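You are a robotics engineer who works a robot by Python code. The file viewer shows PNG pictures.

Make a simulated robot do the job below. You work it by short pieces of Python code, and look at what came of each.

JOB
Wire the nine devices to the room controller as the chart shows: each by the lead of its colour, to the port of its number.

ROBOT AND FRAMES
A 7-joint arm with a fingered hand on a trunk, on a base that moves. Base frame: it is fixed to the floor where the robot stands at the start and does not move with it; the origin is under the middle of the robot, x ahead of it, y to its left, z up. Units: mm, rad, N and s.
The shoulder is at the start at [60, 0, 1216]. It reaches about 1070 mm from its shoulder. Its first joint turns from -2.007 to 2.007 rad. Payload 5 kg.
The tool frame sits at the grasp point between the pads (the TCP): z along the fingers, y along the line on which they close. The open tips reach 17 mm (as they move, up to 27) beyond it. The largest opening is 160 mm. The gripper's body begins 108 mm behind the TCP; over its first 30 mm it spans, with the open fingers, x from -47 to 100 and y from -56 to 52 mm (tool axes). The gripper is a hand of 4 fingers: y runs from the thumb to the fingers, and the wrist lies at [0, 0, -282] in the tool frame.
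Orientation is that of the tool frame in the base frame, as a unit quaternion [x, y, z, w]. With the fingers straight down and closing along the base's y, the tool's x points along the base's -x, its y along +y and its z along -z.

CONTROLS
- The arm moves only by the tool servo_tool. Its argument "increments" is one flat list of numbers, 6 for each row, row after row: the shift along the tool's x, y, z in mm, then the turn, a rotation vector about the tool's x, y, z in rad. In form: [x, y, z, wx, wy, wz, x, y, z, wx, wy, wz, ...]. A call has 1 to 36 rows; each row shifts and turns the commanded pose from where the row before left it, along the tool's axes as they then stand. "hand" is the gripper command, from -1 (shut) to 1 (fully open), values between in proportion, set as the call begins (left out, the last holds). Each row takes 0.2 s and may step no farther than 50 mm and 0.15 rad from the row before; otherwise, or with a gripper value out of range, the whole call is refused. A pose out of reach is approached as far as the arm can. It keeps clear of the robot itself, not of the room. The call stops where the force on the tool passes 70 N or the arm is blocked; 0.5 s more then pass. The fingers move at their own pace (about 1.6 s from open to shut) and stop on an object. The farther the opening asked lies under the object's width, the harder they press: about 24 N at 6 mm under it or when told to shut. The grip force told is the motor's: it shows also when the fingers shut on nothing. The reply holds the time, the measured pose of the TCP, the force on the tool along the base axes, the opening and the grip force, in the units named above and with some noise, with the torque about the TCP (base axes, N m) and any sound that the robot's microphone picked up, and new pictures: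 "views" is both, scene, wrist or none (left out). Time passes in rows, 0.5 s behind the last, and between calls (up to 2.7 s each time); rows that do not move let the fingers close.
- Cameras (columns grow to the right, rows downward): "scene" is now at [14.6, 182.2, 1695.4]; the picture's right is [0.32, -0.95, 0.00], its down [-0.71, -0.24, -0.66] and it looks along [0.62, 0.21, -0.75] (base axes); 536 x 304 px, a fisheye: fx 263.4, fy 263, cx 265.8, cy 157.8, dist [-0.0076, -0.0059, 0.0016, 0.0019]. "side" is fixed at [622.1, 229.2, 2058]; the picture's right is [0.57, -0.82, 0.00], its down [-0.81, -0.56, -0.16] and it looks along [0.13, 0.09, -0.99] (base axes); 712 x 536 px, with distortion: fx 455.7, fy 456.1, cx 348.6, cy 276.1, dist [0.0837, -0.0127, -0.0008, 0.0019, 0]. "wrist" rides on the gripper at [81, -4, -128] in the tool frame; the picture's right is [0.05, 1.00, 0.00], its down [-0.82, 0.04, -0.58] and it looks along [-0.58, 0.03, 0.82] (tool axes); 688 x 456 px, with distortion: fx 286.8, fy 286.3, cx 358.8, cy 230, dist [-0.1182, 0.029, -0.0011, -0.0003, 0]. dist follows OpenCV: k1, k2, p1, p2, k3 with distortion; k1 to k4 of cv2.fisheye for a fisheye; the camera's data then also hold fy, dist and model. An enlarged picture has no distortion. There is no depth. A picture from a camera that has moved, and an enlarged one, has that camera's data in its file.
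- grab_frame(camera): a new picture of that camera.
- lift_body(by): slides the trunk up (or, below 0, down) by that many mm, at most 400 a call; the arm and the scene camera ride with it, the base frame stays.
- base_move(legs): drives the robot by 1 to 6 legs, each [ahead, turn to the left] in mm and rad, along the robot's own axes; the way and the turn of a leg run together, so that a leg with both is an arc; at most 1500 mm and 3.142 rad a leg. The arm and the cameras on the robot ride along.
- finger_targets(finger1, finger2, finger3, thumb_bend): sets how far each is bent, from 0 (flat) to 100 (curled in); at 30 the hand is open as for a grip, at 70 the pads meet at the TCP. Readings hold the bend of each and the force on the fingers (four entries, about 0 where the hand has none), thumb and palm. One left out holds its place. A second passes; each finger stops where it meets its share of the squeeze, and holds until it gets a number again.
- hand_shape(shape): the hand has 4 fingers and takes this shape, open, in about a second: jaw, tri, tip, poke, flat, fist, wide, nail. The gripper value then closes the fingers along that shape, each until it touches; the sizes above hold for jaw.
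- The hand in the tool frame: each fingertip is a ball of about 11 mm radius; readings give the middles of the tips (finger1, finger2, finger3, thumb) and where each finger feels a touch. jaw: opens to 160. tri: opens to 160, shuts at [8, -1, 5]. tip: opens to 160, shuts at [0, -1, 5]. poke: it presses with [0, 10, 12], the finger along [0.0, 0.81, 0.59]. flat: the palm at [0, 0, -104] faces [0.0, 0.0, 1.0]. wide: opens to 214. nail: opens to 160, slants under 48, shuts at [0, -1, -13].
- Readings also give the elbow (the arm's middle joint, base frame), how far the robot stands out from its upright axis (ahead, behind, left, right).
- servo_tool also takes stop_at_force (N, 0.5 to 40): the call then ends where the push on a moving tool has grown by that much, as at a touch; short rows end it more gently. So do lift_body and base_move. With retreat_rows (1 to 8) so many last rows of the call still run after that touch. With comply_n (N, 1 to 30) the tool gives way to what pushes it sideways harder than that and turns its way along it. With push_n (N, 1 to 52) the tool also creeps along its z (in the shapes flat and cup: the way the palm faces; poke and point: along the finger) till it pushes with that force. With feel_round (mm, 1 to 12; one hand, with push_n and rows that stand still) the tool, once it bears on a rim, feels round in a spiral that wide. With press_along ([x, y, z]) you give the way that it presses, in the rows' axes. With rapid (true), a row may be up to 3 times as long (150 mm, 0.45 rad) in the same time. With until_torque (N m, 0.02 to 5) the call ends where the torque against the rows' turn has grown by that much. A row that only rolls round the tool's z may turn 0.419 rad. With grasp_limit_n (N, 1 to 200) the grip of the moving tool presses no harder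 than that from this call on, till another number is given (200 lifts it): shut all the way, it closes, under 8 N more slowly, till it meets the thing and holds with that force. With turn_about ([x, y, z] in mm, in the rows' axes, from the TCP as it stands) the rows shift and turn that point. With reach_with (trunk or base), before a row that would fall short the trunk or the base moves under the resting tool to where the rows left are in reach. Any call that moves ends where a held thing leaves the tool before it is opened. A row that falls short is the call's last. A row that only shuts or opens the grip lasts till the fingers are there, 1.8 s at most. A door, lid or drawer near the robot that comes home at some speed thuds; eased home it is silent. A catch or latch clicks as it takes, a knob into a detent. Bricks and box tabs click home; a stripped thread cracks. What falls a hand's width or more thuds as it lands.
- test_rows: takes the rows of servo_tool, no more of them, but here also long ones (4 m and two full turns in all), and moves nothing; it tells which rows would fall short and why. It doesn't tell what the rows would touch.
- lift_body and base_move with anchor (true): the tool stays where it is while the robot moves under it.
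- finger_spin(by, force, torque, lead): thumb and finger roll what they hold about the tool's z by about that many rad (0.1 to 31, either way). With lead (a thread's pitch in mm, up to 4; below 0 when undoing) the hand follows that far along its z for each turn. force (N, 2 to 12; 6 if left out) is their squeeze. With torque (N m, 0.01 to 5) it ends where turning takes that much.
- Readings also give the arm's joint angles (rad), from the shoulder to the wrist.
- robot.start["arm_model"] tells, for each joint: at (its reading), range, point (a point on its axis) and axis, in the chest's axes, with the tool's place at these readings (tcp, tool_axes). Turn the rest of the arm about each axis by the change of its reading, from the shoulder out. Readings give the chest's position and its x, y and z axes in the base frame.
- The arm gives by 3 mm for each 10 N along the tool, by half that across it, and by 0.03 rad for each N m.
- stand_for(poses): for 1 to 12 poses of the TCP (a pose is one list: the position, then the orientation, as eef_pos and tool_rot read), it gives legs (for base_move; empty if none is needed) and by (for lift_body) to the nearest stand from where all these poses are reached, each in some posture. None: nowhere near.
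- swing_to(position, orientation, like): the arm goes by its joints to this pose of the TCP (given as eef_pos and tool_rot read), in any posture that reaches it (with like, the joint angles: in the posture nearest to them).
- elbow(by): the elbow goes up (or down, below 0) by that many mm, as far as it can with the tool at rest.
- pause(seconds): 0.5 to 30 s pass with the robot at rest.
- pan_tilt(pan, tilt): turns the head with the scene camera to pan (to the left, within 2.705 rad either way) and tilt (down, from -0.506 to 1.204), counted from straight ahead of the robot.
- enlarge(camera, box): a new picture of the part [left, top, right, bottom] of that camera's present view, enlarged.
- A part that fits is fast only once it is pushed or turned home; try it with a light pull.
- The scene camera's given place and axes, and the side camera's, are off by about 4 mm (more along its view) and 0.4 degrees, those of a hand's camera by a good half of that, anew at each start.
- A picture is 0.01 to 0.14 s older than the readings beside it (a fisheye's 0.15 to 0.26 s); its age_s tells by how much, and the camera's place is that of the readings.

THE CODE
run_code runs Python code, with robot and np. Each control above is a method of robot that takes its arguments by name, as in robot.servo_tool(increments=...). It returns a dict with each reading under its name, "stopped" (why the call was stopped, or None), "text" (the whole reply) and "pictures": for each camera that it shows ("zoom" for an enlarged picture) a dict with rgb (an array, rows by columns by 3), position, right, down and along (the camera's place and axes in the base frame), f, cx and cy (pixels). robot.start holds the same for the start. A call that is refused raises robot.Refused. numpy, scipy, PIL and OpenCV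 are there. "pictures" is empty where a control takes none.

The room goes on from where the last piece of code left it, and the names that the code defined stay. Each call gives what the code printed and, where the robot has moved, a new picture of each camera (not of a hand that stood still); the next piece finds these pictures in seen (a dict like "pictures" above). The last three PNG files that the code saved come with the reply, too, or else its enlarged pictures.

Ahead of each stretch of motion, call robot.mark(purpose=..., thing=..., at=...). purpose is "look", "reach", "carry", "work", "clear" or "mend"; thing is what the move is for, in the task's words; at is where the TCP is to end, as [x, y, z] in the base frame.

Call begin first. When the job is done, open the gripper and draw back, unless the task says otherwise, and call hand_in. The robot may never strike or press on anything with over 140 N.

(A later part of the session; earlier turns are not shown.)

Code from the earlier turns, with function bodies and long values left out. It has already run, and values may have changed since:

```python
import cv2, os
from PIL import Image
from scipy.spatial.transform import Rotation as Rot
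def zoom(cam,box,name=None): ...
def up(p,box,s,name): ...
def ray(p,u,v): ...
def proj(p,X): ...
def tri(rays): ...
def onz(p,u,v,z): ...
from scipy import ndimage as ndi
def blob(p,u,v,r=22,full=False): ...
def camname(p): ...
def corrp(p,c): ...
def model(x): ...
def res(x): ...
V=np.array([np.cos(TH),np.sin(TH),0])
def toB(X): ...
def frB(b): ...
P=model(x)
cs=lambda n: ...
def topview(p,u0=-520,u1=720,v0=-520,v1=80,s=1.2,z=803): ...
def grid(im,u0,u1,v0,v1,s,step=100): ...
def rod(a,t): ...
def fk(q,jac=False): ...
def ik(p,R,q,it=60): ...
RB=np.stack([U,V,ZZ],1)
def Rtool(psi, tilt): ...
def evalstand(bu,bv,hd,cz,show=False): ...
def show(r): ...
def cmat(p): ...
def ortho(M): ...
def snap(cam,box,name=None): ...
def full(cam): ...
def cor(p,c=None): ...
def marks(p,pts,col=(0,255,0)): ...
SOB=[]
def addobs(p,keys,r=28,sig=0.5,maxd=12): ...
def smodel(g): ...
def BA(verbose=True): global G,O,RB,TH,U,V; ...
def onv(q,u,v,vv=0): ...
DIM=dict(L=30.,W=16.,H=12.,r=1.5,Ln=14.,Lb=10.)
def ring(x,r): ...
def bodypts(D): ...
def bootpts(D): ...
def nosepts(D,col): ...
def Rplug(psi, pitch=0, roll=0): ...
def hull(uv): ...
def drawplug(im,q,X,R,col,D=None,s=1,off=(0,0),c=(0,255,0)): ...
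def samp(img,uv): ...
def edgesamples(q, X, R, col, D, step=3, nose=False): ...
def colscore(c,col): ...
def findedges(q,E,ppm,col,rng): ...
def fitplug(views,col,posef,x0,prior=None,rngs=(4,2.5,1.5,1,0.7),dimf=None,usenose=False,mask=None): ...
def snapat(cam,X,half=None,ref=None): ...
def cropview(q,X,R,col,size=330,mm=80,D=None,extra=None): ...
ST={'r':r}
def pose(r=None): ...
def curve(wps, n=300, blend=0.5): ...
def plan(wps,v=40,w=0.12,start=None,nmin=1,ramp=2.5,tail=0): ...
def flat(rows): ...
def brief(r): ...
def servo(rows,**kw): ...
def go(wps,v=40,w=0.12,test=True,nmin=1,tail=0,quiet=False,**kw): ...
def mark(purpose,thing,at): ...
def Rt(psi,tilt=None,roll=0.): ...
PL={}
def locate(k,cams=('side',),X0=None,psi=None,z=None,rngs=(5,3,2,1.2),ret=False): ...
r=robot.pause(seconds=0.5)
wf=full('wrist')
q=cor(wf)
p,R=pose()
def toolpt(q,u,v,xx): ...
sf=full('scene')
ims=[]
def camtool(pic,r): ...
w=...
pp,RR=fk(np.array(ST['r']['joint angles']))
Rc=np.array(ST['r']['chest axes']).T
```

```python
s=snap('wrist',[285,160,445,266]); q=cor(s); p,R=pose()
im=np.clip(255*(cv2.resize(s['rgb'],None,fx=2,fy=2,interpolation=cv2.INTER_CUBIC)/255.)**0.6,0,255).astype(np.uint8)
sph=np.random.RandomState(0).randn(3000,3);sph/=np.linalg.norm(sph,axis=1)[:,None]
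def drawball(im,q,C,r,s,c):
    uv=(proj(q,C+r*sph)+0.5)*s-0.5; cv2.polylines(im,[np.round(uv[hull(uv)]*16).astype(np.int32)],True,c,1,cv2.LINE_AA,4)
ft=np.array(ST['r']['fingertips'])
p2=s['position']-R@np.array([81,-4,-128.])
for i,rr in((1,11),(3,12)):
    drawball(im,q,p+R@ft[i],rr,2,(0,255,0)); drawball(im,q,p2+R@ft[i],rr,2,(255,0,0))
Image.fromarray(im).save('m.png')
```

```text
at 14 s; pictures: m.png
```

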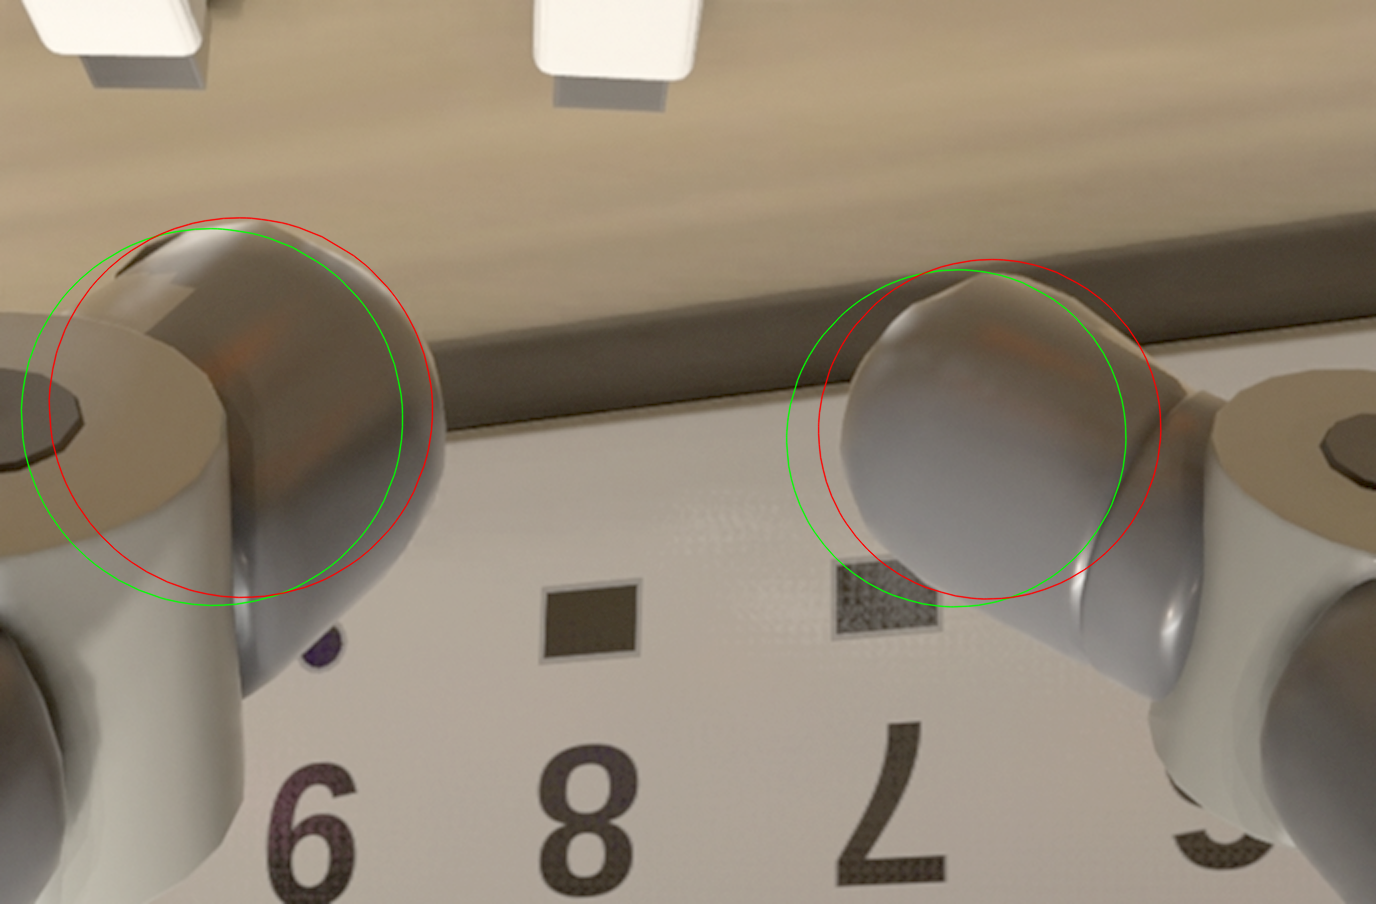

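```python
DIM.update(L=30.,W=15.6,H=14.2,r=1.2)
def bootpts(D): return np.r_[ring(-D['L']/2,4.5),ring(-D['L']/2-D['Lb'],2.4)]
MR=ortho(np.array([[0.051,0.999,-0.0005],[-0.8145,0.041,-0.5785],[-0.578,0.0305,0.8155]]).T)
MP=np.array([81,-4.,-128])
def tpose(pic=None):
    pic=pic or full('wrist'); R=ortho(cmat(pic))@MR.T; return np.array(pic['position'])-R@MP,R
rpose=pose
def pose(r=None): return tpose() if r is None else rpose(r)
def go(wps,v=40,w=0.12,test=False,nmin=1,tail=0,quiet=False,ramp=2.5,**kw):
    rows=plan(wps,v,w,nmin=nmin,tail=tail,ramp=ramp)
    if len(rows)>36: rows=plan(wps,49,0.147,ramp=1.5)
    assert len(rows)<=36,len(rows)
    if test:
        t=robot.test_rows(increments=flat(rows)); ST['test']=t
        if test=='only' or 'every row is in reach' not in t['text']: print(len(rows),t['text']); return
    r=servo(rows,**kw)
    p,R=tpose()
    if not quiet:
        brief(r); print('   err',RB.T@(p-wps[-1][0]),RB.T@Rot.from_matrix(R@wps[-1][1].T).as_rotvec()*1000,'rows',len(rows),'eef-cam',RB.T@(rpose(r)[0]-p))
    return r
TILT=np.radians(35); ROLL=-0.055; PIN=np.array([0,0.1,4.55]); BACK=10.
ZT=800.4
def grasppose(k,h=12.,tilt=None,back=None):
    X,psi=PL[k]; R=Rt(psi,tilt,ROLL); c=X-(BACK if back is None else back)*Rplug(psi)[:,0]; c[2]=ZT+h
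    return c-R@PIN,R
im=locate('white1',('side','wrist'),z=ZT+7.1,rngs=(2,1.2,0.8))
g,R=grasppose('white1')
mark('reach','white lead, plug for port 6',g)
go([(g+[0,0,5],R)],v=25)
im=locate('white1',('wrist',),z=ZT+7.1,rngs=(2,1.2,0.8))
s=snap('wrist',[285,140,445,246]); q=cor(s)
im=s['rgb'].copy(); drawplug(im,q,PL['white1'][0],Rplug(PL['white1'][1]),'white'); Image.fromarray(im).save('m.png')
p,R=tpose(); print(R.T@(PL['white1'][0]-p), ST['r']['fingertips'])
print(RB.T@(grasppose('white1')[0]-p))
```

```text
white1 [ 78.24 -93.1  809.24] -24.9 0.92 144
t=15.2 tcpB=[  75.61 -104.02  819.7 ] F_B=[ 0.67 -0.45 -0.7 ] w=26.8 gf=0.0 ff=[0.0, 0.0, 0.1, 0.0, 0.0, 0.1] q=[ 0.06  0.35  0.09  1.9  -0.77  0.43 -0.7 ] stop=None
   > joints allow a turn about the tool's z of: [5.411, -2.443]
   err [ 0.94 -0.1  -0.25] [ 4.43 -4.94  1.19] rows 6 eef-cam [ 1.43  0.76 -1.17]
white1 [ 81.04 -89.72 808.03] -24.9 0.85 86
[-6.06 -0.97 20.02] [[30.6, 124.8, -14.5], [-0.2, 23.1, 5.6], [-30.3, 123.5, -15.2], [-0.2, -26.5, 4.4]]
[ 1.87  3.48 -4.75]
at 15 s; pictures: scene, wrist, side, m.png
```

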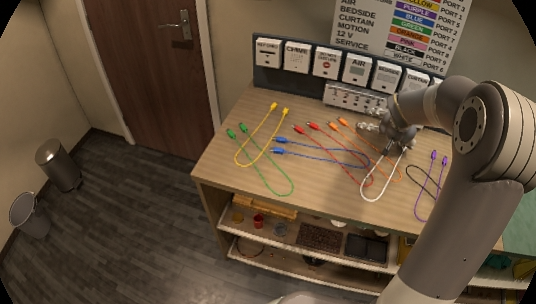

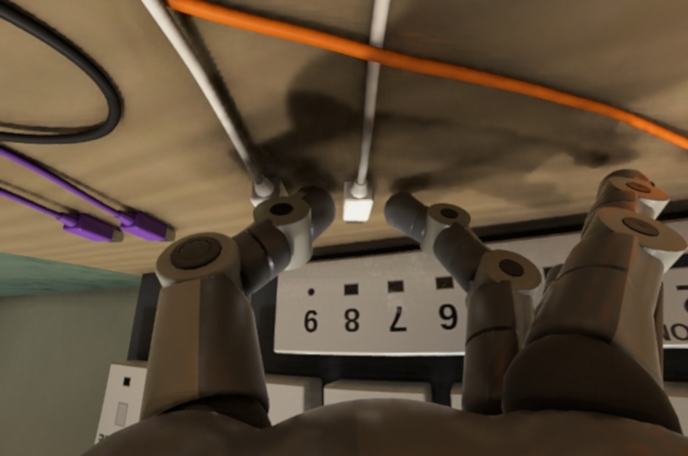

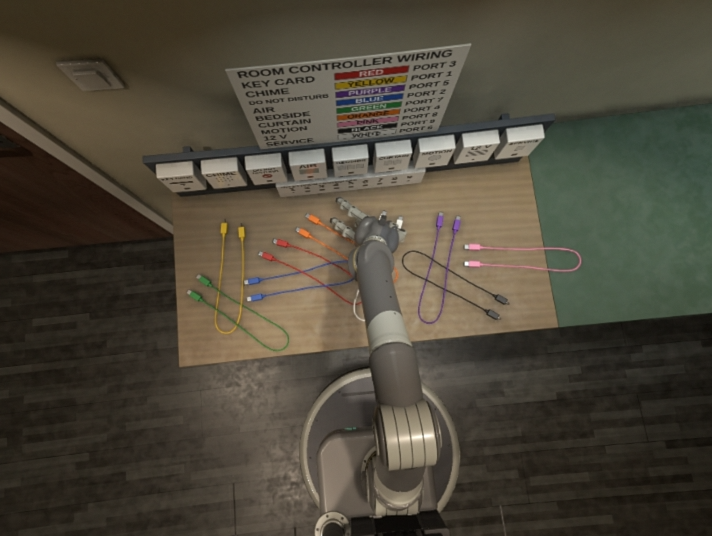

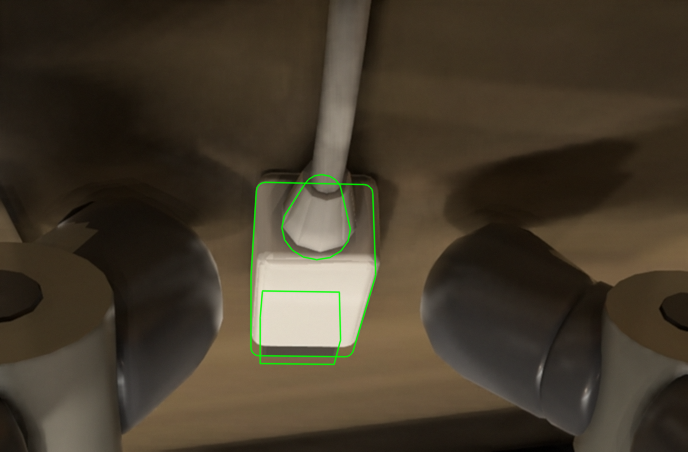

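```python
NL={'black':9.5}
def nosepts(D,col):
    a=D['L']/2; Ln=NL.get(col,D['Ln'])
    if col=='yellow': return np.r_[ring(a,1.75),ring(a+Ln-1.5,1.75),ring(a+Ln,.8)]
    if col=='black': return np.r_[ring(a,2.75),ring(a+Ln-2,2.75),ring(a+Ln,1.5)]
    rect=lambda x,w,h:[[x,i*w,j*h] for i in(-1,1) for j in(-1,1)]
    nw,nh=D.get('nw',5.85),D.get('nh',4.0)
    return np.array(rect(a,nw,nh)+rect(a+Ln-D.get('tp',2.5),nw,nh)+rect(a+Ln,nw-1.3,nh-1.3))
def creasepts(D):
    h=np.array([D['L'],D['W'],D['H']])/2-D['r']; out=[];nn=[]
    for ax in range(3):
        o=[i for i in range(3) if i!=ax]
        for s1 in(-1,1):
            for s2 in(-1,1):
                for e in(-1,1):
                    p=np.zeros(3);p[ax]=e*h[ax];p[o[0]]=s1*(h[o[0]]+0.707*D['r']);p[o[1]]=s2*(h[o[1]]+0.707*D['r']);out.append(p)
                nn.append((o[0],s1,o[1],s2))
    return np.array(out),nn
def allpts(D,col):
    parts=[bodypts(D),bootpts(D),nosepts(D,col),creasepts(D)[0]]; return np.concatenate(parts),np.cumsum([0]+[len(a) for a in parts])
def pieces(q,X,R,col,D,occ=(),plen=3.5):
    A,ix=allpts(D,col); uv=proj(q,X+A@R.T); c=R.T@(q['position']-X); ppm=q['f']/np.dot(X-q['position'],q['along'])
    hl=[ix[i]+hull(uv[ix[i]:ix[i+1]]) for i in range(3)]; poly=[uv[h].astype(np.float32) for h in hl]
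    cd=proj(q,X+np.r_[ring(-D['L']/2-D['Lb'],2.2),ring(-D['L']/2-35,3.)]@R.T); cd=cd[hull(cd)].astype(np.float32)
    front=c[0]>D['L']/2; rear=c[0]<-D['L']/2
    segs=[]
    for a,b in zip(hl[0],np.roll(hl[0],-1)): segs.append((a,b,1.,[poly[1],cd]+([poly[2]] if front else []),0))
    for a,b in zip(hl[1],np.roll(hl[1],-1)):
        if abs(A[a,0]-A[b,0])>5: segs.append((a,b,.5,[] if rear else [poly[0]],1))
    for a,b in zip(hl[2],np.roll(hl[2],-1)):
        if max(A[a,0],A[b,0])>D['L']/2+1: segs.append((a,b,.7,[] if front else [poly[0]],2))
    hh=np.array([D['L'],D['W'],D['H']])/2; dist=np.linalg.norm(c)
    for j,(i1,s1,i2,s2) in enumerate(creasepts(D)[1]):
        if (s1*c[i1]-hh[i1])/dist>0.25 and (s2*c[i2]-hh[i2])/dist>0.25: segs.append((ix[3]+2*j,ix[3]+2*j+1,.35,[poly[1]] if rear else [poly[2]],3))
    out=[];H,W=q['rgb'].shape[:2]
    for a,b,w,ex,kind in segs:
        d=uv[b]-uv[a];l=np.linalg.norm(d)
        if l<1.6*ppm: continue
        n=np.array([d[1],-d[0]])/l
        if n@(uv[a]-uv[:ix[1]].mean(0))<0:n=-n
        m=max(1,int(round(l/ppm/plen)))
        for t in(np.arange(m)+.5)/m:
            p_=uv[a]+t*d; hf=0.42*l/m
            if not(4<p_[0]<W-5 and 4<p_[1]<H-5): continue
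            if any(cv2.pointPolygonTest(e,(float(p_[0]),float(p_[1])),True)>-0.5*ppm for e in list(ex)+list(occ)): continue
            out.append((a,b,t,*p_,*n,hf,w,kind))
    return np.array(out).reshape(-1,10),ppm
def profiles(q,E,ppm,rng):
    img=q.get('_lg')
    if img is None: img=q['_lg']=np.log(cv2.GaussianBlur(q['rgb'].astype(np.float32),(0,0),max(0.7,0.09*ppm))+14)
    st=max(0.5,ppm*0.06); k=int(rng*ppm/st)+2; t=np.arange(-k,k+1)*st
    tg=np.stack([-E[:,6],E[:,5]],1); s=np.linspace(-1,1,7)
    xy=E[:,None,None,3:5]+t[None,:,None,None]*E[:,None,None,5:7]+(s[None,None,:,None]*E[:,7][:,None,None,None])*tg[:,None,None,:]
    pr=samp(img,xy).mean(2); g=np.gradient(pr,axis=1)/st*max(1,0.12*ppm)
    m=g.mean(-1,keepdims=True); G_=np.sqrt(m[...,0]**2+5*((g-m)**2).sum(-1))
    return t,G_
def fit2(views,col,posef,x0,prior=None,coarse=3.,rngs=(1.5,1,0.6,0.45),dimf=None,occf=None,cand=None):
    x=np.array(x0,float); Df=lambda x:dimf(x) if dimf else DIM
    occs=[occf(q) if occf else () for q in views]
    def uvs(q,E,x):
        X,R=posef(x); uv=proj(q,X+allpts(Df(x),col)[0]@R.T); a=uv[E[:,0].astype(int)];b=uv[E[:,1].astype(int)]
        return ((a+(b-a)*E[:,2:3]-E[:,3:5])*E[:,5:7]).sum(1)
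    if cand is not None:
        sc=np.zeros(len(cand))
        for q,oc in zip(views,occs):
            E,ppm=pieces(q,*posef(x),col,Df(x),oc); t,G_=profiles(q,E,ppm,coarse*1.6)
            G_=np.tanh(ndi.maximum_filter1d(G_,max(1,int(0.35*ppm/(t[1]-t[0]))),axis=1)/0.06)
            J=np.stack([(uvs(q,E,x+1e-3*np.eye(len(x))[i]))/1e-3 for i in range(len(x))],1)
            i=np.clip(np.round((cand@J.T-t[0])/(t[1]-t[0])).astype(int),0,len(t)-1)
            sc+=(G_[np.arange(len(E))[None],i]*E[:,8]).sum(1)/E[:,8].sum()
        x=x+cand[sc.argmax()]
    for rng in rngs:
        dat=[]
        for q,oc in zip(views,occs):
            E,ppm=pieces(q,*posef(x),col,Df(x),oc)
            if len(E)==0: continue
            rg=max(rng,1.2/ppm*1.5)
            t,G_=profiles(q,E,ppm,rg); Gw=G_*np.exp(-0.5*(t/(rg*ppm*0.8))**2); Gw[:,:2]=0;Gw[:,-2:]=0
            i=Gw.argmax(1);ar=np.arange(len(E)); win=np.clip(i[:,None]+np.arange(-2,3),0,len(t)-1); gw=G_[ar[:,None],win]**3+1e-12
            e=(gw*t[win]).sum(1)/gw.sum(1); wt=np.tanh(G_[ar,i]/0.05)*E[:,8]; sig=np.hypot(0.15*rg*ppm,0.35)
            dat.append((q,E,e,wt,sig))
        for it in range(4):
            r0=[(uvs(q,E,x)-e)/sig for q,E,e,wt,sig in dat]
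            w=[wt/np.sqrt(1+(a/1.5)**2) for a,(q,E,e,wt,sig) in zip(r0,dat)]
            def rs(x): return np.concatenate([(uvs(q,E,x)-e)/sig*ww for ww,(q,E,e,wt,sig) in zip(w,dat)]+([prior(x)] if prior is not None else []))
            f0=rs(x);J=np.stack([(rs(x+1e-4*np.eye(len(x))[i])-f0)/1e-4 for i in range(len(x))],1)
            x=x-np.linalg.lstsq(J,f0,rcond=None)[0]
    a=np.concatenate(r0); ww=np.concatenate([d[3] for d in dat])
    sd=np.sqrt(np.diag(np.linalg.pinv(J.T@J)))
    return x,float(((np.abs(a)<2)*ww).sum()/np.concatenate([d[1][:,8] for d in dat]).sum()),sd
def locate(k,cams=('side',),X0=None,psi=None,z=None,zs=0.3,rad=4.,pa=6,occf=None,size=300):
    col=k[:-1]
    if X0 is None: X0,psi=PL[k]
    vs=[cor(snapat(c,X0)) for c in cams]
    z=ZT+7.1 if z is None else z
    posef=lambda x:(x[:3],Rplug(x[3]))
    g=np.arange(-rad,rad+.01,0.35); cand=np.array([[a,b,0,c] for a in g for b in g for c in np.radians(np.arange(-pa,pa+.1,2))])
    xx,ok,sd=fit2(vs,col,posef,np.r_[X0[:2],z,psi],prior=lambda x:np.array([(x[2]-z)/zs]),cand=cand,coarse=rad+1,occf=occf)
    PL[k]=(xx[:3],xx[3]); print(k,toB(xx[:3]),round(np.degrees(xx[3]),1),'ok',round(ok,2),'sd',sd[:3])
    return np.vstack([cropview(q,*posef(xx),col,size=size,mm=60) for q in vs])
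im=locate('white1',('wrist',),size=600,zs=1.0); Image.fromarray(im).save('m.png')
p,R=tpose(); print(R.T@(PL['white1'][0]-p)); print(RB.T@(grasppose('white1')[0]-p))
```

```text
white1 [ 79.16 -93.84 808.29] -25.4 ok 0.82 sd [0.35 0.13 0.15]
[-2.52 -0.83 17.19]
[-0.1  -0.6  -4.75]
at 15 s; pictures: m.png
```

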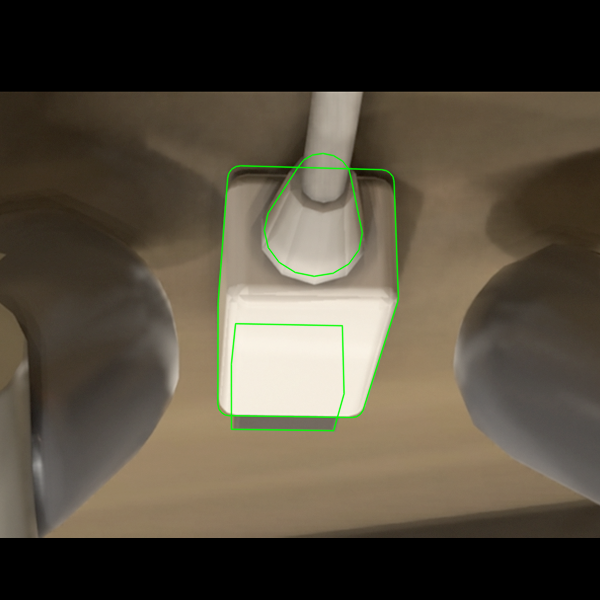

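```python
g,R=grasppose('white1')
r=go([(g+[0,0,-2.5],R)],v=1.6,w=0.01,ramp=0.5,stop_at_force=2.5)
print(toB(tpose()[0]+tpose()[1]@PIN), r['moment'])
```

```text
t=16.4 tcpB=[  74.54 -104.02  820.4 ] F_B=[ 0.72 -1.16  1.6 ] w=25.1 gf=0.2 ff=[0.1, 0.0, 0.1, 0.0, 1.7, 0.0] q=[ 0.06  0.35  0.09  1.89 -0.77  0.44 -0.72] stop=stopped in row 4: the force on the tool changed by as much as was asked; the commanded pose now lies on the row's line, as far along as the tool got
   > touch: [-, -, -, [7.9, -28.4, 18.7]]
   > joints allow a turn about the tool's z of: [5.411, -2.443]
   > stopped in row 4: the force on the tool changed by as much as was asked; the commanded pose now lies on the row's line, as far along as the tool got
   err [-0.93  0.56  7.05] [-0.19 -2.88  7.31] rows 5 eef-cam [ 1.4   0.8  -0.26]
[  73.93 -102.31  816.95] [-0.02, 0.01, 0.01]
at 16 s; pictures: scene, wrist, side
```

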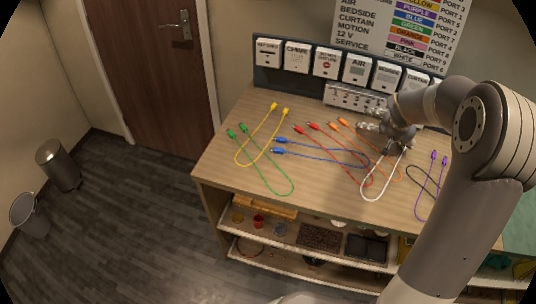

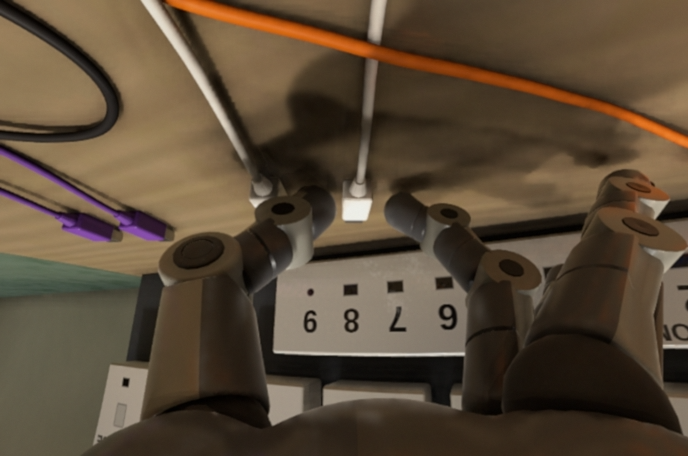

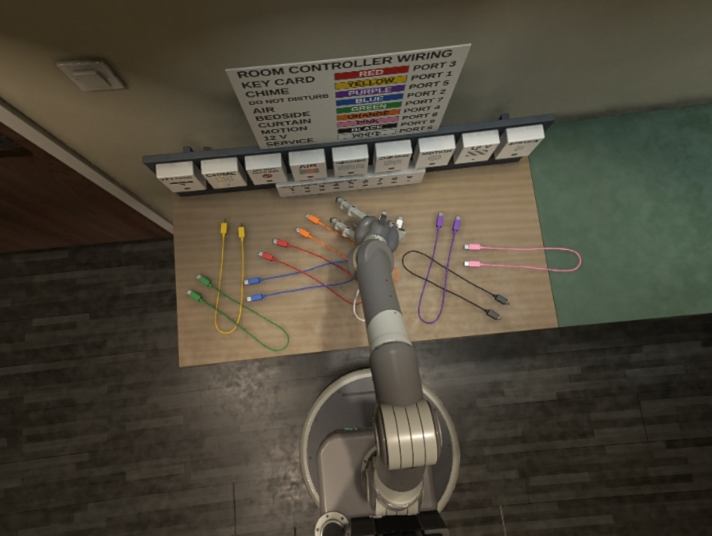

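```python
r=servo(np.zeros((1,6)),hand=-1); print(r['text'])
def closeup(name='m.png',box=(290,150,430,243),k=None):
    s=snap('wrist',list(box)); q=cor(s); im=np.clip(255*(s['rgb']/255.)**0.7,0,255).astype(np.uint8)
    Image.fromarray(im).save(name); return q
q=closeup()
```

```text
time: 17.5
eef_pos: [964.8, 367.3, 820.1]
tool_rot: [-0.143, 0.942, 0.068, 0.295]
contact_force: [0.1, -0.1, 1.7]
mean force: [-0.05, -0.45, 1.83]
moment: [-0.01, -0.01, 0.03]
gripper_width: 10.0
grip_force: 15.4
shape: tip
bend: [5.0, 68.0, 6.0, 68.0]
finger forces: [0.0, 14.0, 0.1, 0.0, 14.1, 0.0]
fingertips: [[30.5, 121.1, -11.2], [0.4, 14.0, 5.9], [-29.6, 120.1, -11.6], [-0.1, -17.3, 4.2]]
touch: [-, [2.5, 7.8, 7.4], -, [1.2, -7.8, 7.1]]
joint angles: [0.063, 0.354, 0.094, 1.892, -0.766, 0.44, -0.716]
elbow: [570.0, 80.8, 1263.2]
joints allow a turn about the tool's z of: [5.411, -2.443]
trunk travel left (down, up): [-525.0, 465.0]
robot x, y, heading: [389.3, -60.0, 0.705]
stands out: [793.0, 302.0, 345.0, 345.0]
chest position: [387.5, -61.6, 916.9]
chest axes: [[0.7647, 0.6443, 0.0], [-0.6443, 0.7647, 0.0], [0.0, 0.0, 1.0]]
head pan, tilt: [0.33, 0.853]
at 17 s; pictures: scene, wrist, side, m.png
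```

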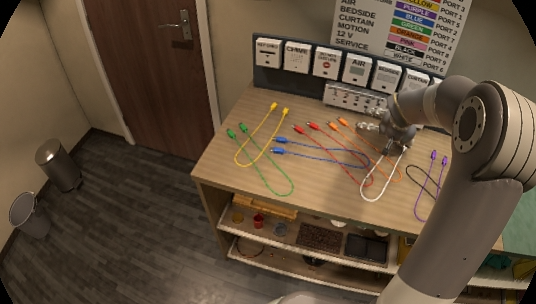

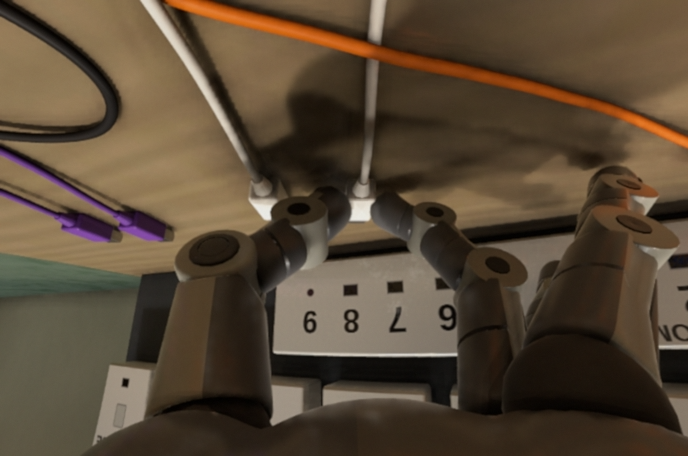

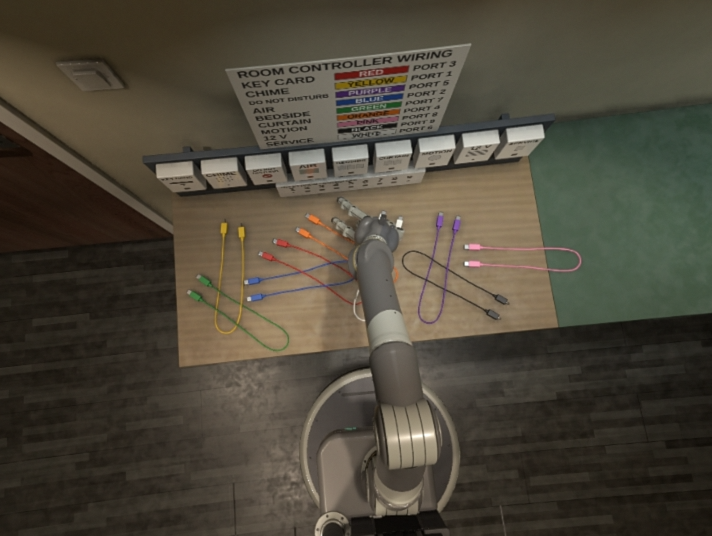

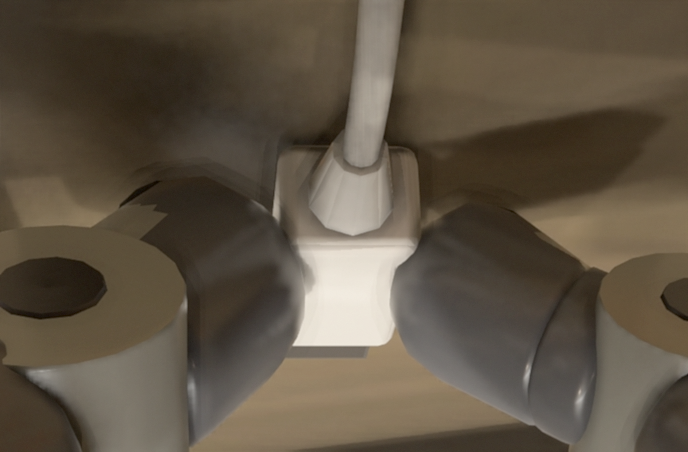

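```python
def fingerocc(q):
    p,R=tpose(); ft=np.array(ST['r']['fingertips']); out=[]
    for i,rr,d in((1,11.5,[0,21,-17]),(3,13,[0,-14,-19])):
        c=ft[i]+[0,1,0]; pts=np.r_[c+rr*sph[:400],c+d+rr*sph[:400]]; uv=proj(q,p+pts@R.T); out.append(uv[hull(uv)].astype(np.float32))
    return out
HP={}
def inhand(k,init=None,sp=(2,2,2),sr=(0.06,0.12,0.06),rad=2.5,size=520,prange=8):
    col=k[:-1]; wf=full('wrist'); p,R=tpose(wf)
    if init is None: init=HP[k]
    X0,R0=p+R@init[0],R@init[1]
    q=cor(snapat('wrist',X0,ref=wf))
    posef=lambda x:(X0+R0@x[:3],R0@Rot.from_rotvec(x[3:]).as_matrix())
    g=np.arange(-rad,rad+.01,0.3)
    cand=np.array([[0,a,b,0,c,d] for a in g for b in g for c in np.radians(np.arange(-prange,prange+.1,2)) for d in np.radians([-4,-2,0,2,4])])
    xx,ok,sd=fit2([q],col,posef,np.zeros(6),prior=lambda x:x/np.r_[sp,sr],cand=cand,coarse=rad+2,occf=fingerocc,rngs=(1.2,0.8,0.5,0.4))
    X,Rp=posef(xx); HP[k]=(R.T@(X-p),R.T@Rp)
    e=Rot.from_matrix(Rplug(0).T@Rp).as_euler('ZYX',degrees=True)*[1,-1,1]
    print(k,'in hand',HP[k][0],'d',xx[:3],np.degrees(xx[3:]),'ok',round(ok,2),'sd',sd[:3],np.degrees(sd[3:]),'| B',toB(X),'yaw,pitch,roll',e)
    ST['q']=q; ST['plug']=(X,Rp)
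    return cropview(q,X,Rp,col,size=size,mm=50)
def startHP(k):
    p,R=tpose(); X,psi=PL[k]; HP[k]=(R.T@(X-p),R.T@Rplug(psi))
startHP('white1')
im1=inhand('white1')
def toolfor(k,X,Rp):
    R=Rp@HP[k][1].T; return X-R@HP[k][0],R
def plugat(k,sock,gap):
    # plug centre with the nose tip 'gap' mm in front of the face
    return P[sock]-V*(gap+15+NL.get(k[:-1],DIM['Ln']))
tp,tR=toolfor('white1',plugat('white1','P6',16),Rplug(0))
p,R=tpose()
mark('carry','white lead to port 6',toolfor('white1',plugat('white1','P6',-14),Rplug(0))[0])
r=go([(p+[0,0,22],R),(tp,tR)],v=14,w=0.07)
print(r['fingertips'],r.get('touch'))
im2=inhand('white1')
Image.fromarray(np.hstack([im1,im2])).save('m.png')
```

```text
white1 in hand [-2.83  0.   17.35] d [-0.06  1.82 -0.47] [-2.95  0.96 -2.36] ok 0.77 sd [0.76 0.18 0.36] [0.64 0.32 0.88] | B [ 77.49 -93.11 807.82] yaw,pitch,roll [-27.74  -0.9   -2.97]
t=20.4 tcpB=[ 43.36 -56.55 860.  ] F_B=[-0.27 -0.16  0.3 ] w=6.2 gf=15.8 ff=[0.0, 0.0, 0.0, 0.0, 0.0, 0.0] q=[ 0.6   0.47  0.66  1.73 -0.36  0.48 -1.65] stop=stopped in row 11: the held thing left the tool; the commanded pose is now the measured one
   > joints allow a turn about the tool's z of: [5.934, -1.745]
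   > stopped in row 11: the held thing left the tool; the commanded pose is now the measured one
   err [0.48 0.33 1.69] [ 1.38  0.6  -8.54] rows 11 eef-cam [ 0.71  0.51 -0.06]
[[29.8, 94.1, 4.7], [0.2, 6.9, 3.1], [-30.1, 93.5, 4.7], [0.2, -10.1, 0.9]] None
white1 in hand [-0.44 -2.49 18.47] d [-1.07 -2.36 -2.53] [ 0.24 -5.    0.81] ok 0.38 sd [1.63 0.27 0.97] [1.03 4.14 1.5 ] | B [ 42.93 -45.72 845.28] yaw,pitch,roll [0.31 5.09 0.24]
at 21 s; pictures: scene, wrist, side, m.png
```

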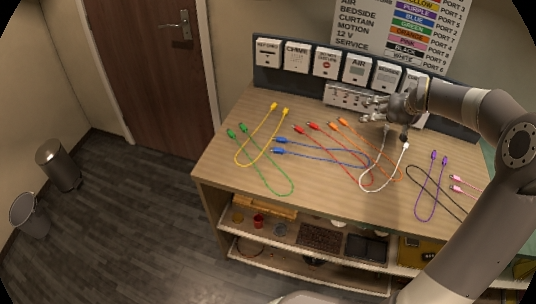

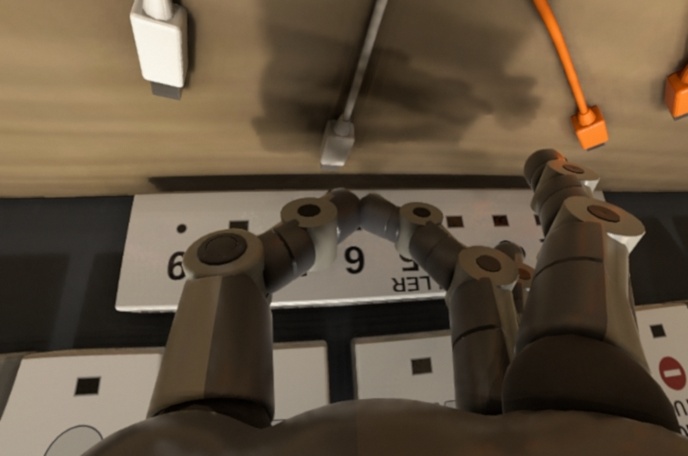

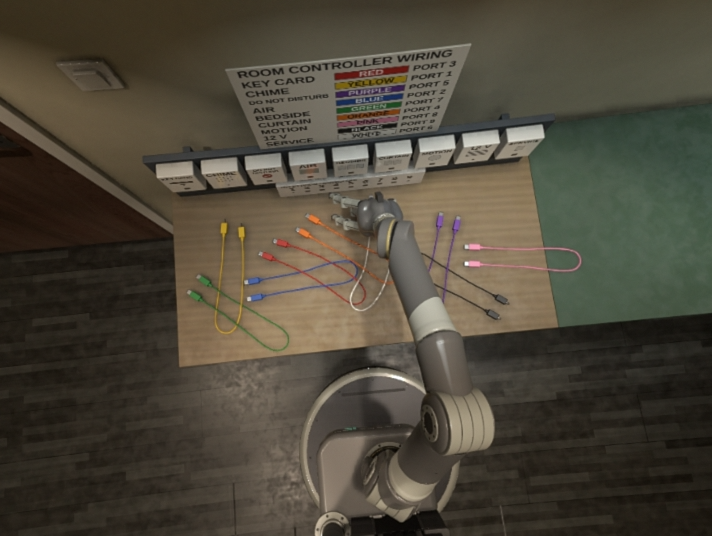

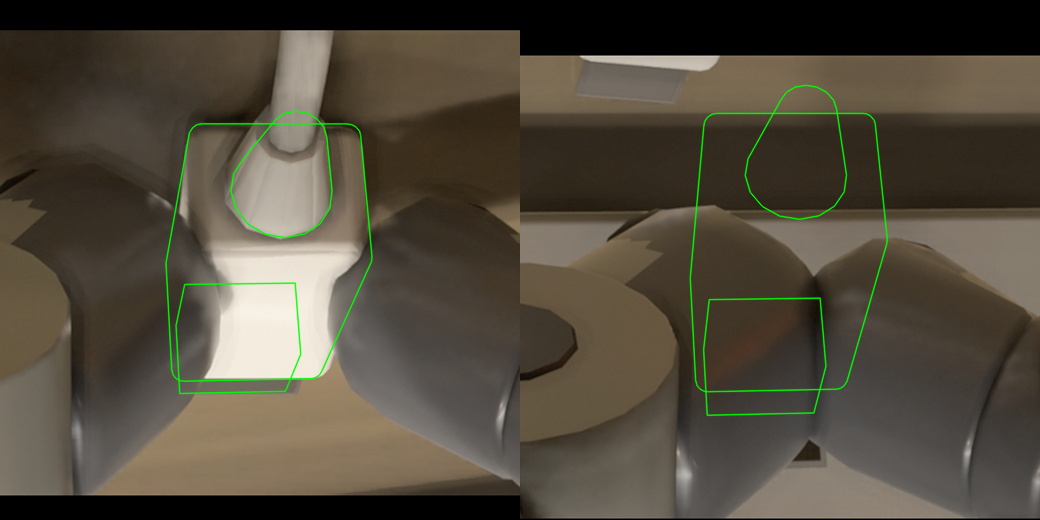

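```python
wf=full('wrist'); X0=onz(cor(wf),338,143,807.5); print(toB(X0))
im=locate('white1',('wrist',),X0=X0,psi=np.radians(-3),size=600,rad=5,pa=14); Image.fromarray(im).save('m.png')
for k in ['P9','P4','P3','D6','D5','D4']:
    s=snapat('wrist',P[k],ref=wf); print(addobs(s,[k],55,1.0,40))
BA()
```

```text
[ 50.83 -44.58 807.5 ]
white1 [ 51.91 -44.41 807.91] -9.4 ok 0.85 sd [0.21 0.2  0.17]
[('P9', np.float64(-10.6), np.float64(1.4))]
[('P4', np.float64(3.0), np.float64(0.9))]
[('P3', np.float64(5.3), np.float64(0.7))]
[('D6', np.float64(-13.6), np.float64(4.9))]
[('D5', np.float64(1.1), np.float64(7.1))]
[('D4', np.float64(8.2), np.float64(27.7))]
cost 64.9360829217705 179
side [0.31 2.05 3.82] [ 7.14 -5.17 -2.6 ] +- [1.49 1.77 0.81] [1.49 1.06 1.1 ]
scene [ 2.91  0.11 -0.98] [-2.16  1.54 -8.38] +- [1.47 1.56 0.99] [1.4  1.27 1.02]
wrist [-1.62 -1.69  1.85] [-6.08  2.25  1.46] +- [0.67 0.7  0.41] [0.63 0.52 0.68]
[994.94 490.64   0.72 844.54 100.37  40.   103.97  -0.54  -0.05] 0.7181533248273826 +- [0.51 0.55 0.   0.66 0.17 0.01 0.04 0.18 0.08]
at 21 s; pictures: m.png
```

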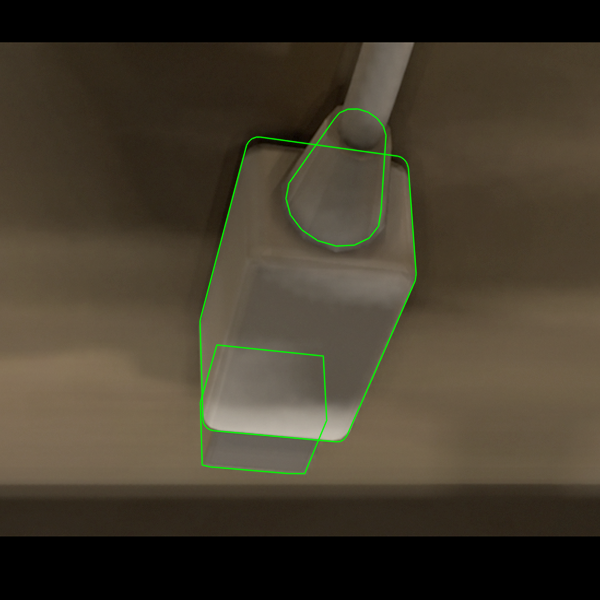

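```python
SOB.pop(); BA()
im=locate('white1',('wrist',),size=600,rad=2,pa=4,zs=0.5)
def grasppose(k,h=15.6,tilt=None,back=None,roll=-0.02):
    X,psi=PL[k]; R=Rt(psi,tilt,roll); c=X-(BACK if back is None else back)*Rplug(psi)[:,0]; c[2]=ZT+h
    return c-R@PIN,R
PIN=np.array([0,0.1,4.8])
g,R=grasppose('white1')
mark('mend','white lead, plug for port 6',g)
r=go([(g+[0,0,24],R),(g+[0,0,5],R)],v=8,w=0.05,hand=-0.66,tail=1)
print(r['fingertips'])
im=locate('white1',('wrist',),size=600,rad=2,pa=4,zs=0.5); Image.fromarray(im).save('m.png')
print(RB.T@(grasppose('white1')[0]-tpose()[0]))
```

```text
cost 27.41036399451189 177
side [0.13 0.13 3.01] [ 5.62 -5.15 -0.89] +- [1.49 1.81 0.82] [1.51 1.06 1.12]
scene [ 2.32 -0.25 -1.21] [-2.13  2.14 -7.29] +- [1.47 1.57 1.  ] [1.4  1.28 1.03]
wrist [-2.06 -1.09  1.59] [-5.24  2.66  2.92] +- [0.68 0.71 0.41] [0.65 0.52 0.7 ]
[994.99 490.37   0.72 844.95  99.97  40.   104.01  -0.19   0.04] 0.7162975910436102 +- [0.51 0.56 0.   0.66 0.17 0.01 0.04 0.19 0.08]
white1 [ 51.41 -44.08 806.79] -9.2 ok 0.84 sd [0.22 0.22 0.19]
t=23.0 tcpB=[ 50.13 -55.83 824.7 ] F_B=[0.54 0.46 0.3 ] w=26.5 gf=0.0 ff=[0.0, 0.1, 0.1, 0.1, 0.0, 0.0] q=[ 0.22  0.45  0.27  1.75 -0.61  0.43 -1.15] stop=None
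   > joints allow a turn about the tool's z of: [5.585, -2.094]
   err [-0.05  1.    0.22] [ 2.81 -4.13  1.41] rows 11 eef-cam [ 0.62 -0.14 -0.45]
[[30.4, 124.1, -14.8], [0.6, 24.0, 5.4], [-30.5, 125.4, -15.2], [0.1, -26.4, 4.5]]
white1 [ 51.85 -45.99 807.81] -9.3 ok 0.84 sd [0.3  0.21 0.16]
[ 0.47 -2.92 -5.22]
at 23 s; pictures: scene, wrist, side, m.png
```

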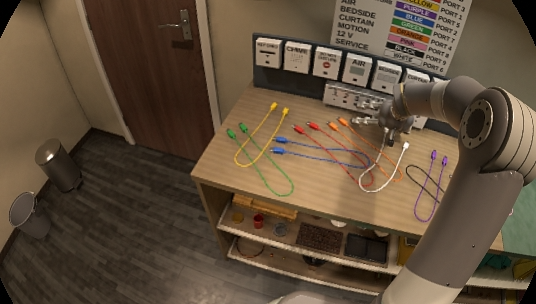

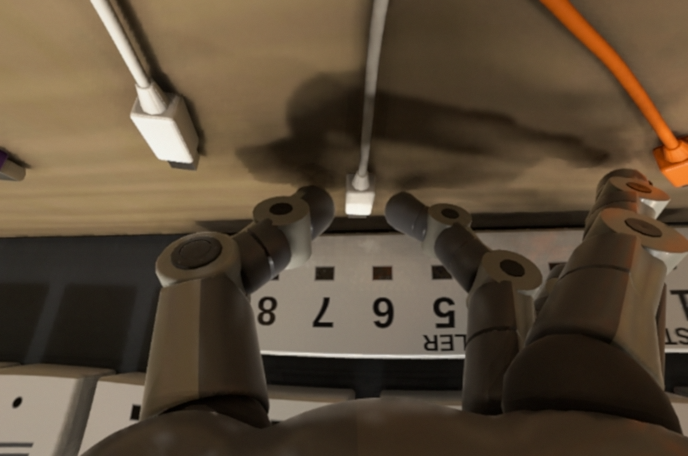

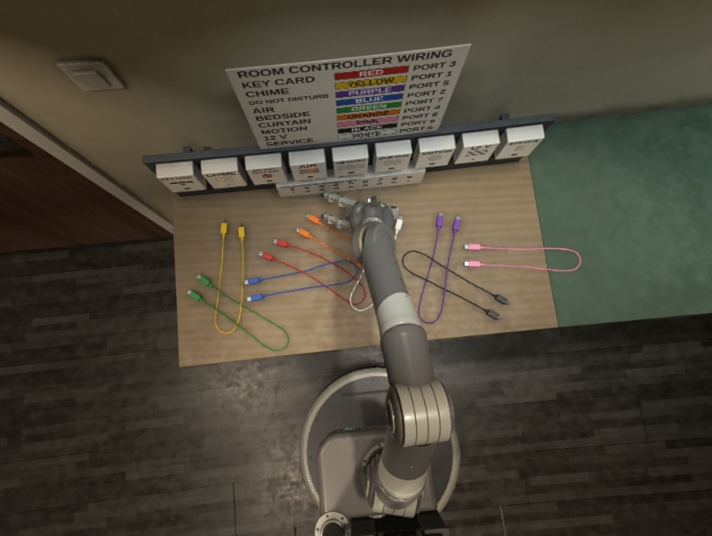

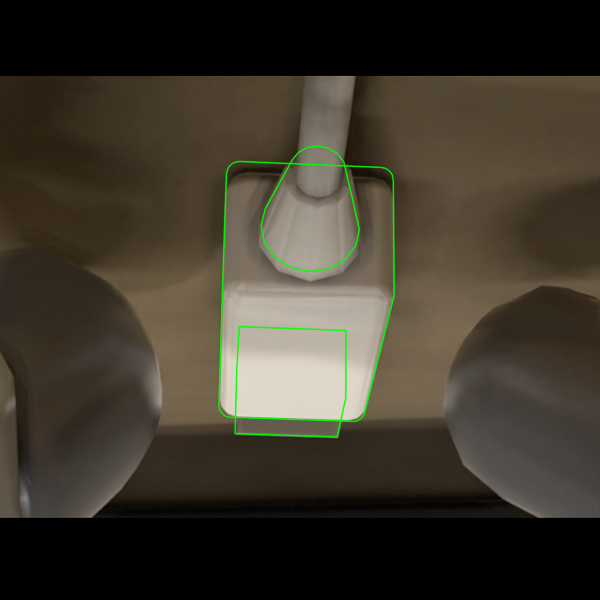

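```python
PL['white1']=(frB([51.8,-44.7,807.2]),np.radians(-9.3))
g,R=grasppose('white1')
r=go([(g+[0,0,-4],R)],v=2.0,w=0.01,ramp=0.5,stop_at_force=5)
print(toB(tpose()[0]+tpose()[1]@PIN), r['fingertips'])
dn=list(map(float,tpose()[1].T@np.array([0,0,-1.])))
r=servo(np.zeros((1,6)),hand=-1,grasp_limit_n=4,push_n=4,press_along=dn); brief(r)
print(toB(tpose()[0]+tpose()[1]@PIN), r['fingertips'])
q=closeup()
```

```text
t=24.6 tcpB=[ 51.05 -56.76 820.2 ] F_B=[-0.15  0.13  1.4 ] w=27.6 gf=0.0 ff=[0.0, 0.1, 0.1, 0.1, 1.0, 0.1] q=[ 0.23  0.46  0.28  1.75 -0.6   0.44 -1.16] stop=stopped in row 5: the force on the tool changed by as much as was asked; the commanded pose now lies on the row's line, as far along as the tool got
   > touch: [-, -, -, [7.6, -28.9, 18.7]]
   > joints allow a turn about the tool's z of: [5.585, -2.094]
   > stopped in row 5: the force on the tool changed by as much as was asked; the commanded pose now lies on the row's line, as far along as the tool got
   err [0.07 0.03 4.59] [-5.73 -1.21  2.99] rows 5 eef-cam [ 1.05  0.52 -0.32]
[ 50.25 -54.56 816.57] [[30.4, 124.1, -14.8], [0.6, 24.0, 5.4], [-30.5, 125.4, -15.2], [0.1, -26.4, 4.5]]
t=26.5 tcpB=[ 50.08 -57.11 820.7 ] F_B=[-0.31 -0.66  5.2 ] w=12.1 gf=4.1 ff=[2.1, 3.0, 0.1, 0.0, 5.6, 0.1] q=[ 0.23  0.46  0.28  1.75 -0.59  0.44 -1.16] stop=None
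   > touch: [[34.9, 112.2, 2.6], [-0.4, 6.3, 7.4], -, [3.9, -15.4, 11.8]]
   > joints allow a turn about the tool's z of: [5.585, -2.094]
[ 51.04 -54.1  816.02] [[30.4, 111.2, -3.9], [-0.6, 15.0, 5.3], [-30.1, 109.6, -1.6], [-0.7, -19.9, 3.8]]
at 27 s; pictures: scene, wrist, side, m.png
```

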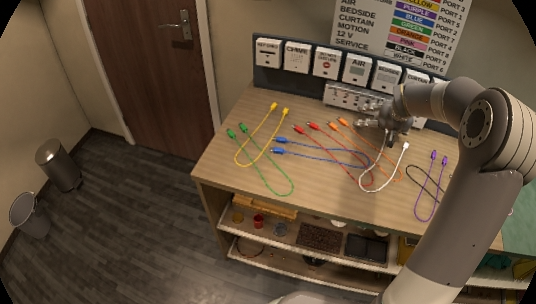

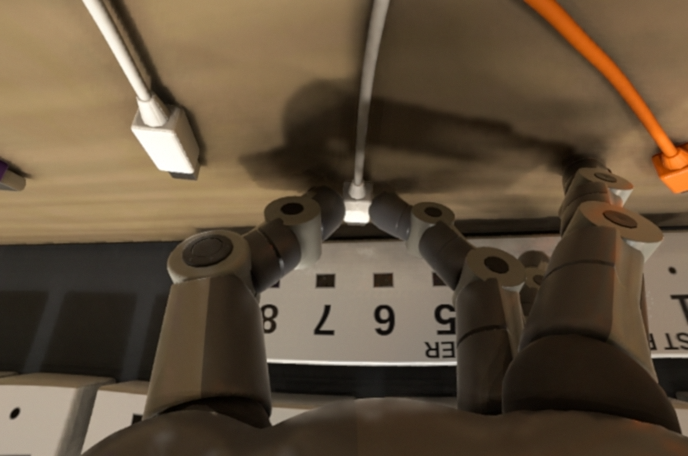

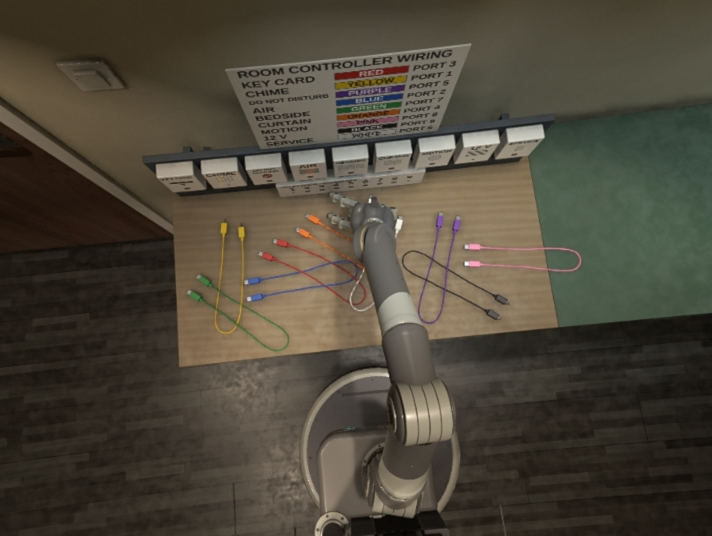

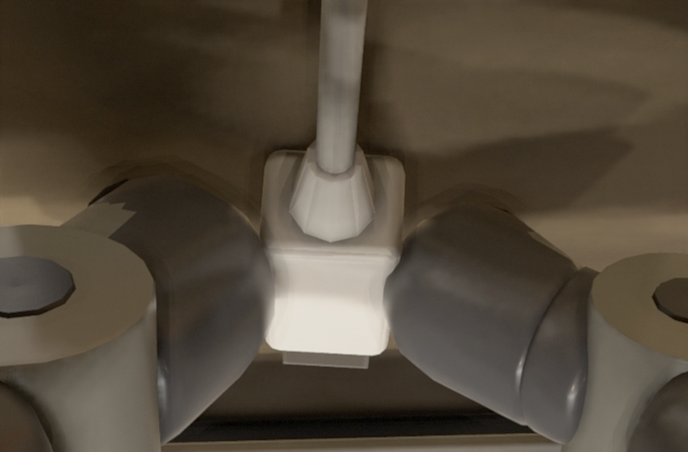

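```python
wf=full('wrist')
for k in ['P7','P6','P1']:
    s=snapat('wrist',P[k],ref=wf); print(addobs(s,[k],75,1.0,30))
BA()
startHP('white1')
im1=inhand('white1',sp=(1,2,1),sr=(0.02,0.01,0.04),prange=0)
p,R=tpose()
tp,tR=toolfor('white1',plugat('white1','P6',12),Rplug(0))
mark('carry','white lead to port 6',toolfor('white1',plugat('white1','P6',-14),Rplug(0))[0])
r=go([(p+[0,0,20],R),(tp,tR)],v=12,w=0.06)
print(r['fingertips'])
im2=inhand('white1')
Image.fromarray(np.hstack([im1,im2])).save('m.png')
```

```text
[('P7', np.float64(-10.0), np.float64(-3.8))]
[('P6', np.float64(-11.8), np.float64(-4.7))]
[('P1', np.float64(-19.8), np.float64(-5.4))]
cost 51.23618573499893 183
side [0.21 0.94 2.91] [ 6.49 -4.85  0.06] +- [1.49 1.79 0.82] [1.49 1.06 1.05]
scene [ 2.65 -0.65 -1.56] [-2.09  2.38 -6.67] +- [1.47 1.56 0.99] [1.4  1.27 0.99]
wrist [-2.34 -0.6   1.18] [-5.04  2.04  3.37] +- [0.65 0.7  0.39] [0.62 0.5  0.65]
[995.64 489.95   0.72 845.22 100.2   40.   104.    -0.38  -0.02] 0.7154002820841805 +- [0.49 0.55 0.   0.65 0.16 0.01 0.04 0.18 0.08]
white1 in hand [-2.65 -2.52 16.95] d [-0.26 -3.1   0.3 ] [1.02 0.04 1.66] ok 0.51 sd [0.55 0.07 0.24] [0.55 0.27 0.27] | B [ 54.11 -45.62 807.5 ] yaw,pitch,roll [-7.64 -0.02  1.02]
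t=28.2 tcpB=[ 37.19 -52.11 856.1 ] F_B=[0.18 0.51 0.3 ] w=11.0 gf=2.9 ff=[0.0, 3.0, 0.0, 0.0, 2.9, 0.0] q=[ 0.35  0.44  0.43  1.71 -0.53  0.52 -1.41] stop=None
   > touch: [-, [0.7, 6.6, 7.4], -, [1.8, -8.6, 6.6]]
   > joints allow a turn about the tool's z of: [5.76, -1.92]
   err [-1.28  0.11 -2.01] [ 0.45 -0.74 -6.94] rows 6 eef-cam [1.13 0.58 0.47]
[[30.8, 109.6, -3.5], [0.3, 14.7, 7.0], [-29.3, 109.3, -3.0], [-0.7, -19.9, 3.8]]
white1 in hand [-0.98 -2.47 15.53] d [-2.17  0.08  0.22] [ 0.03 -2.97 -1.03] ok 0.95 sd [0.45 0.05 0.22] [0.51 0.22 0.25] | B [ 38.71 -43.07 843.44] yaw,pitch,roll [-1.43  2.99  0.02]
at 28 s; pictures: scene, wrist, side, m.png
```

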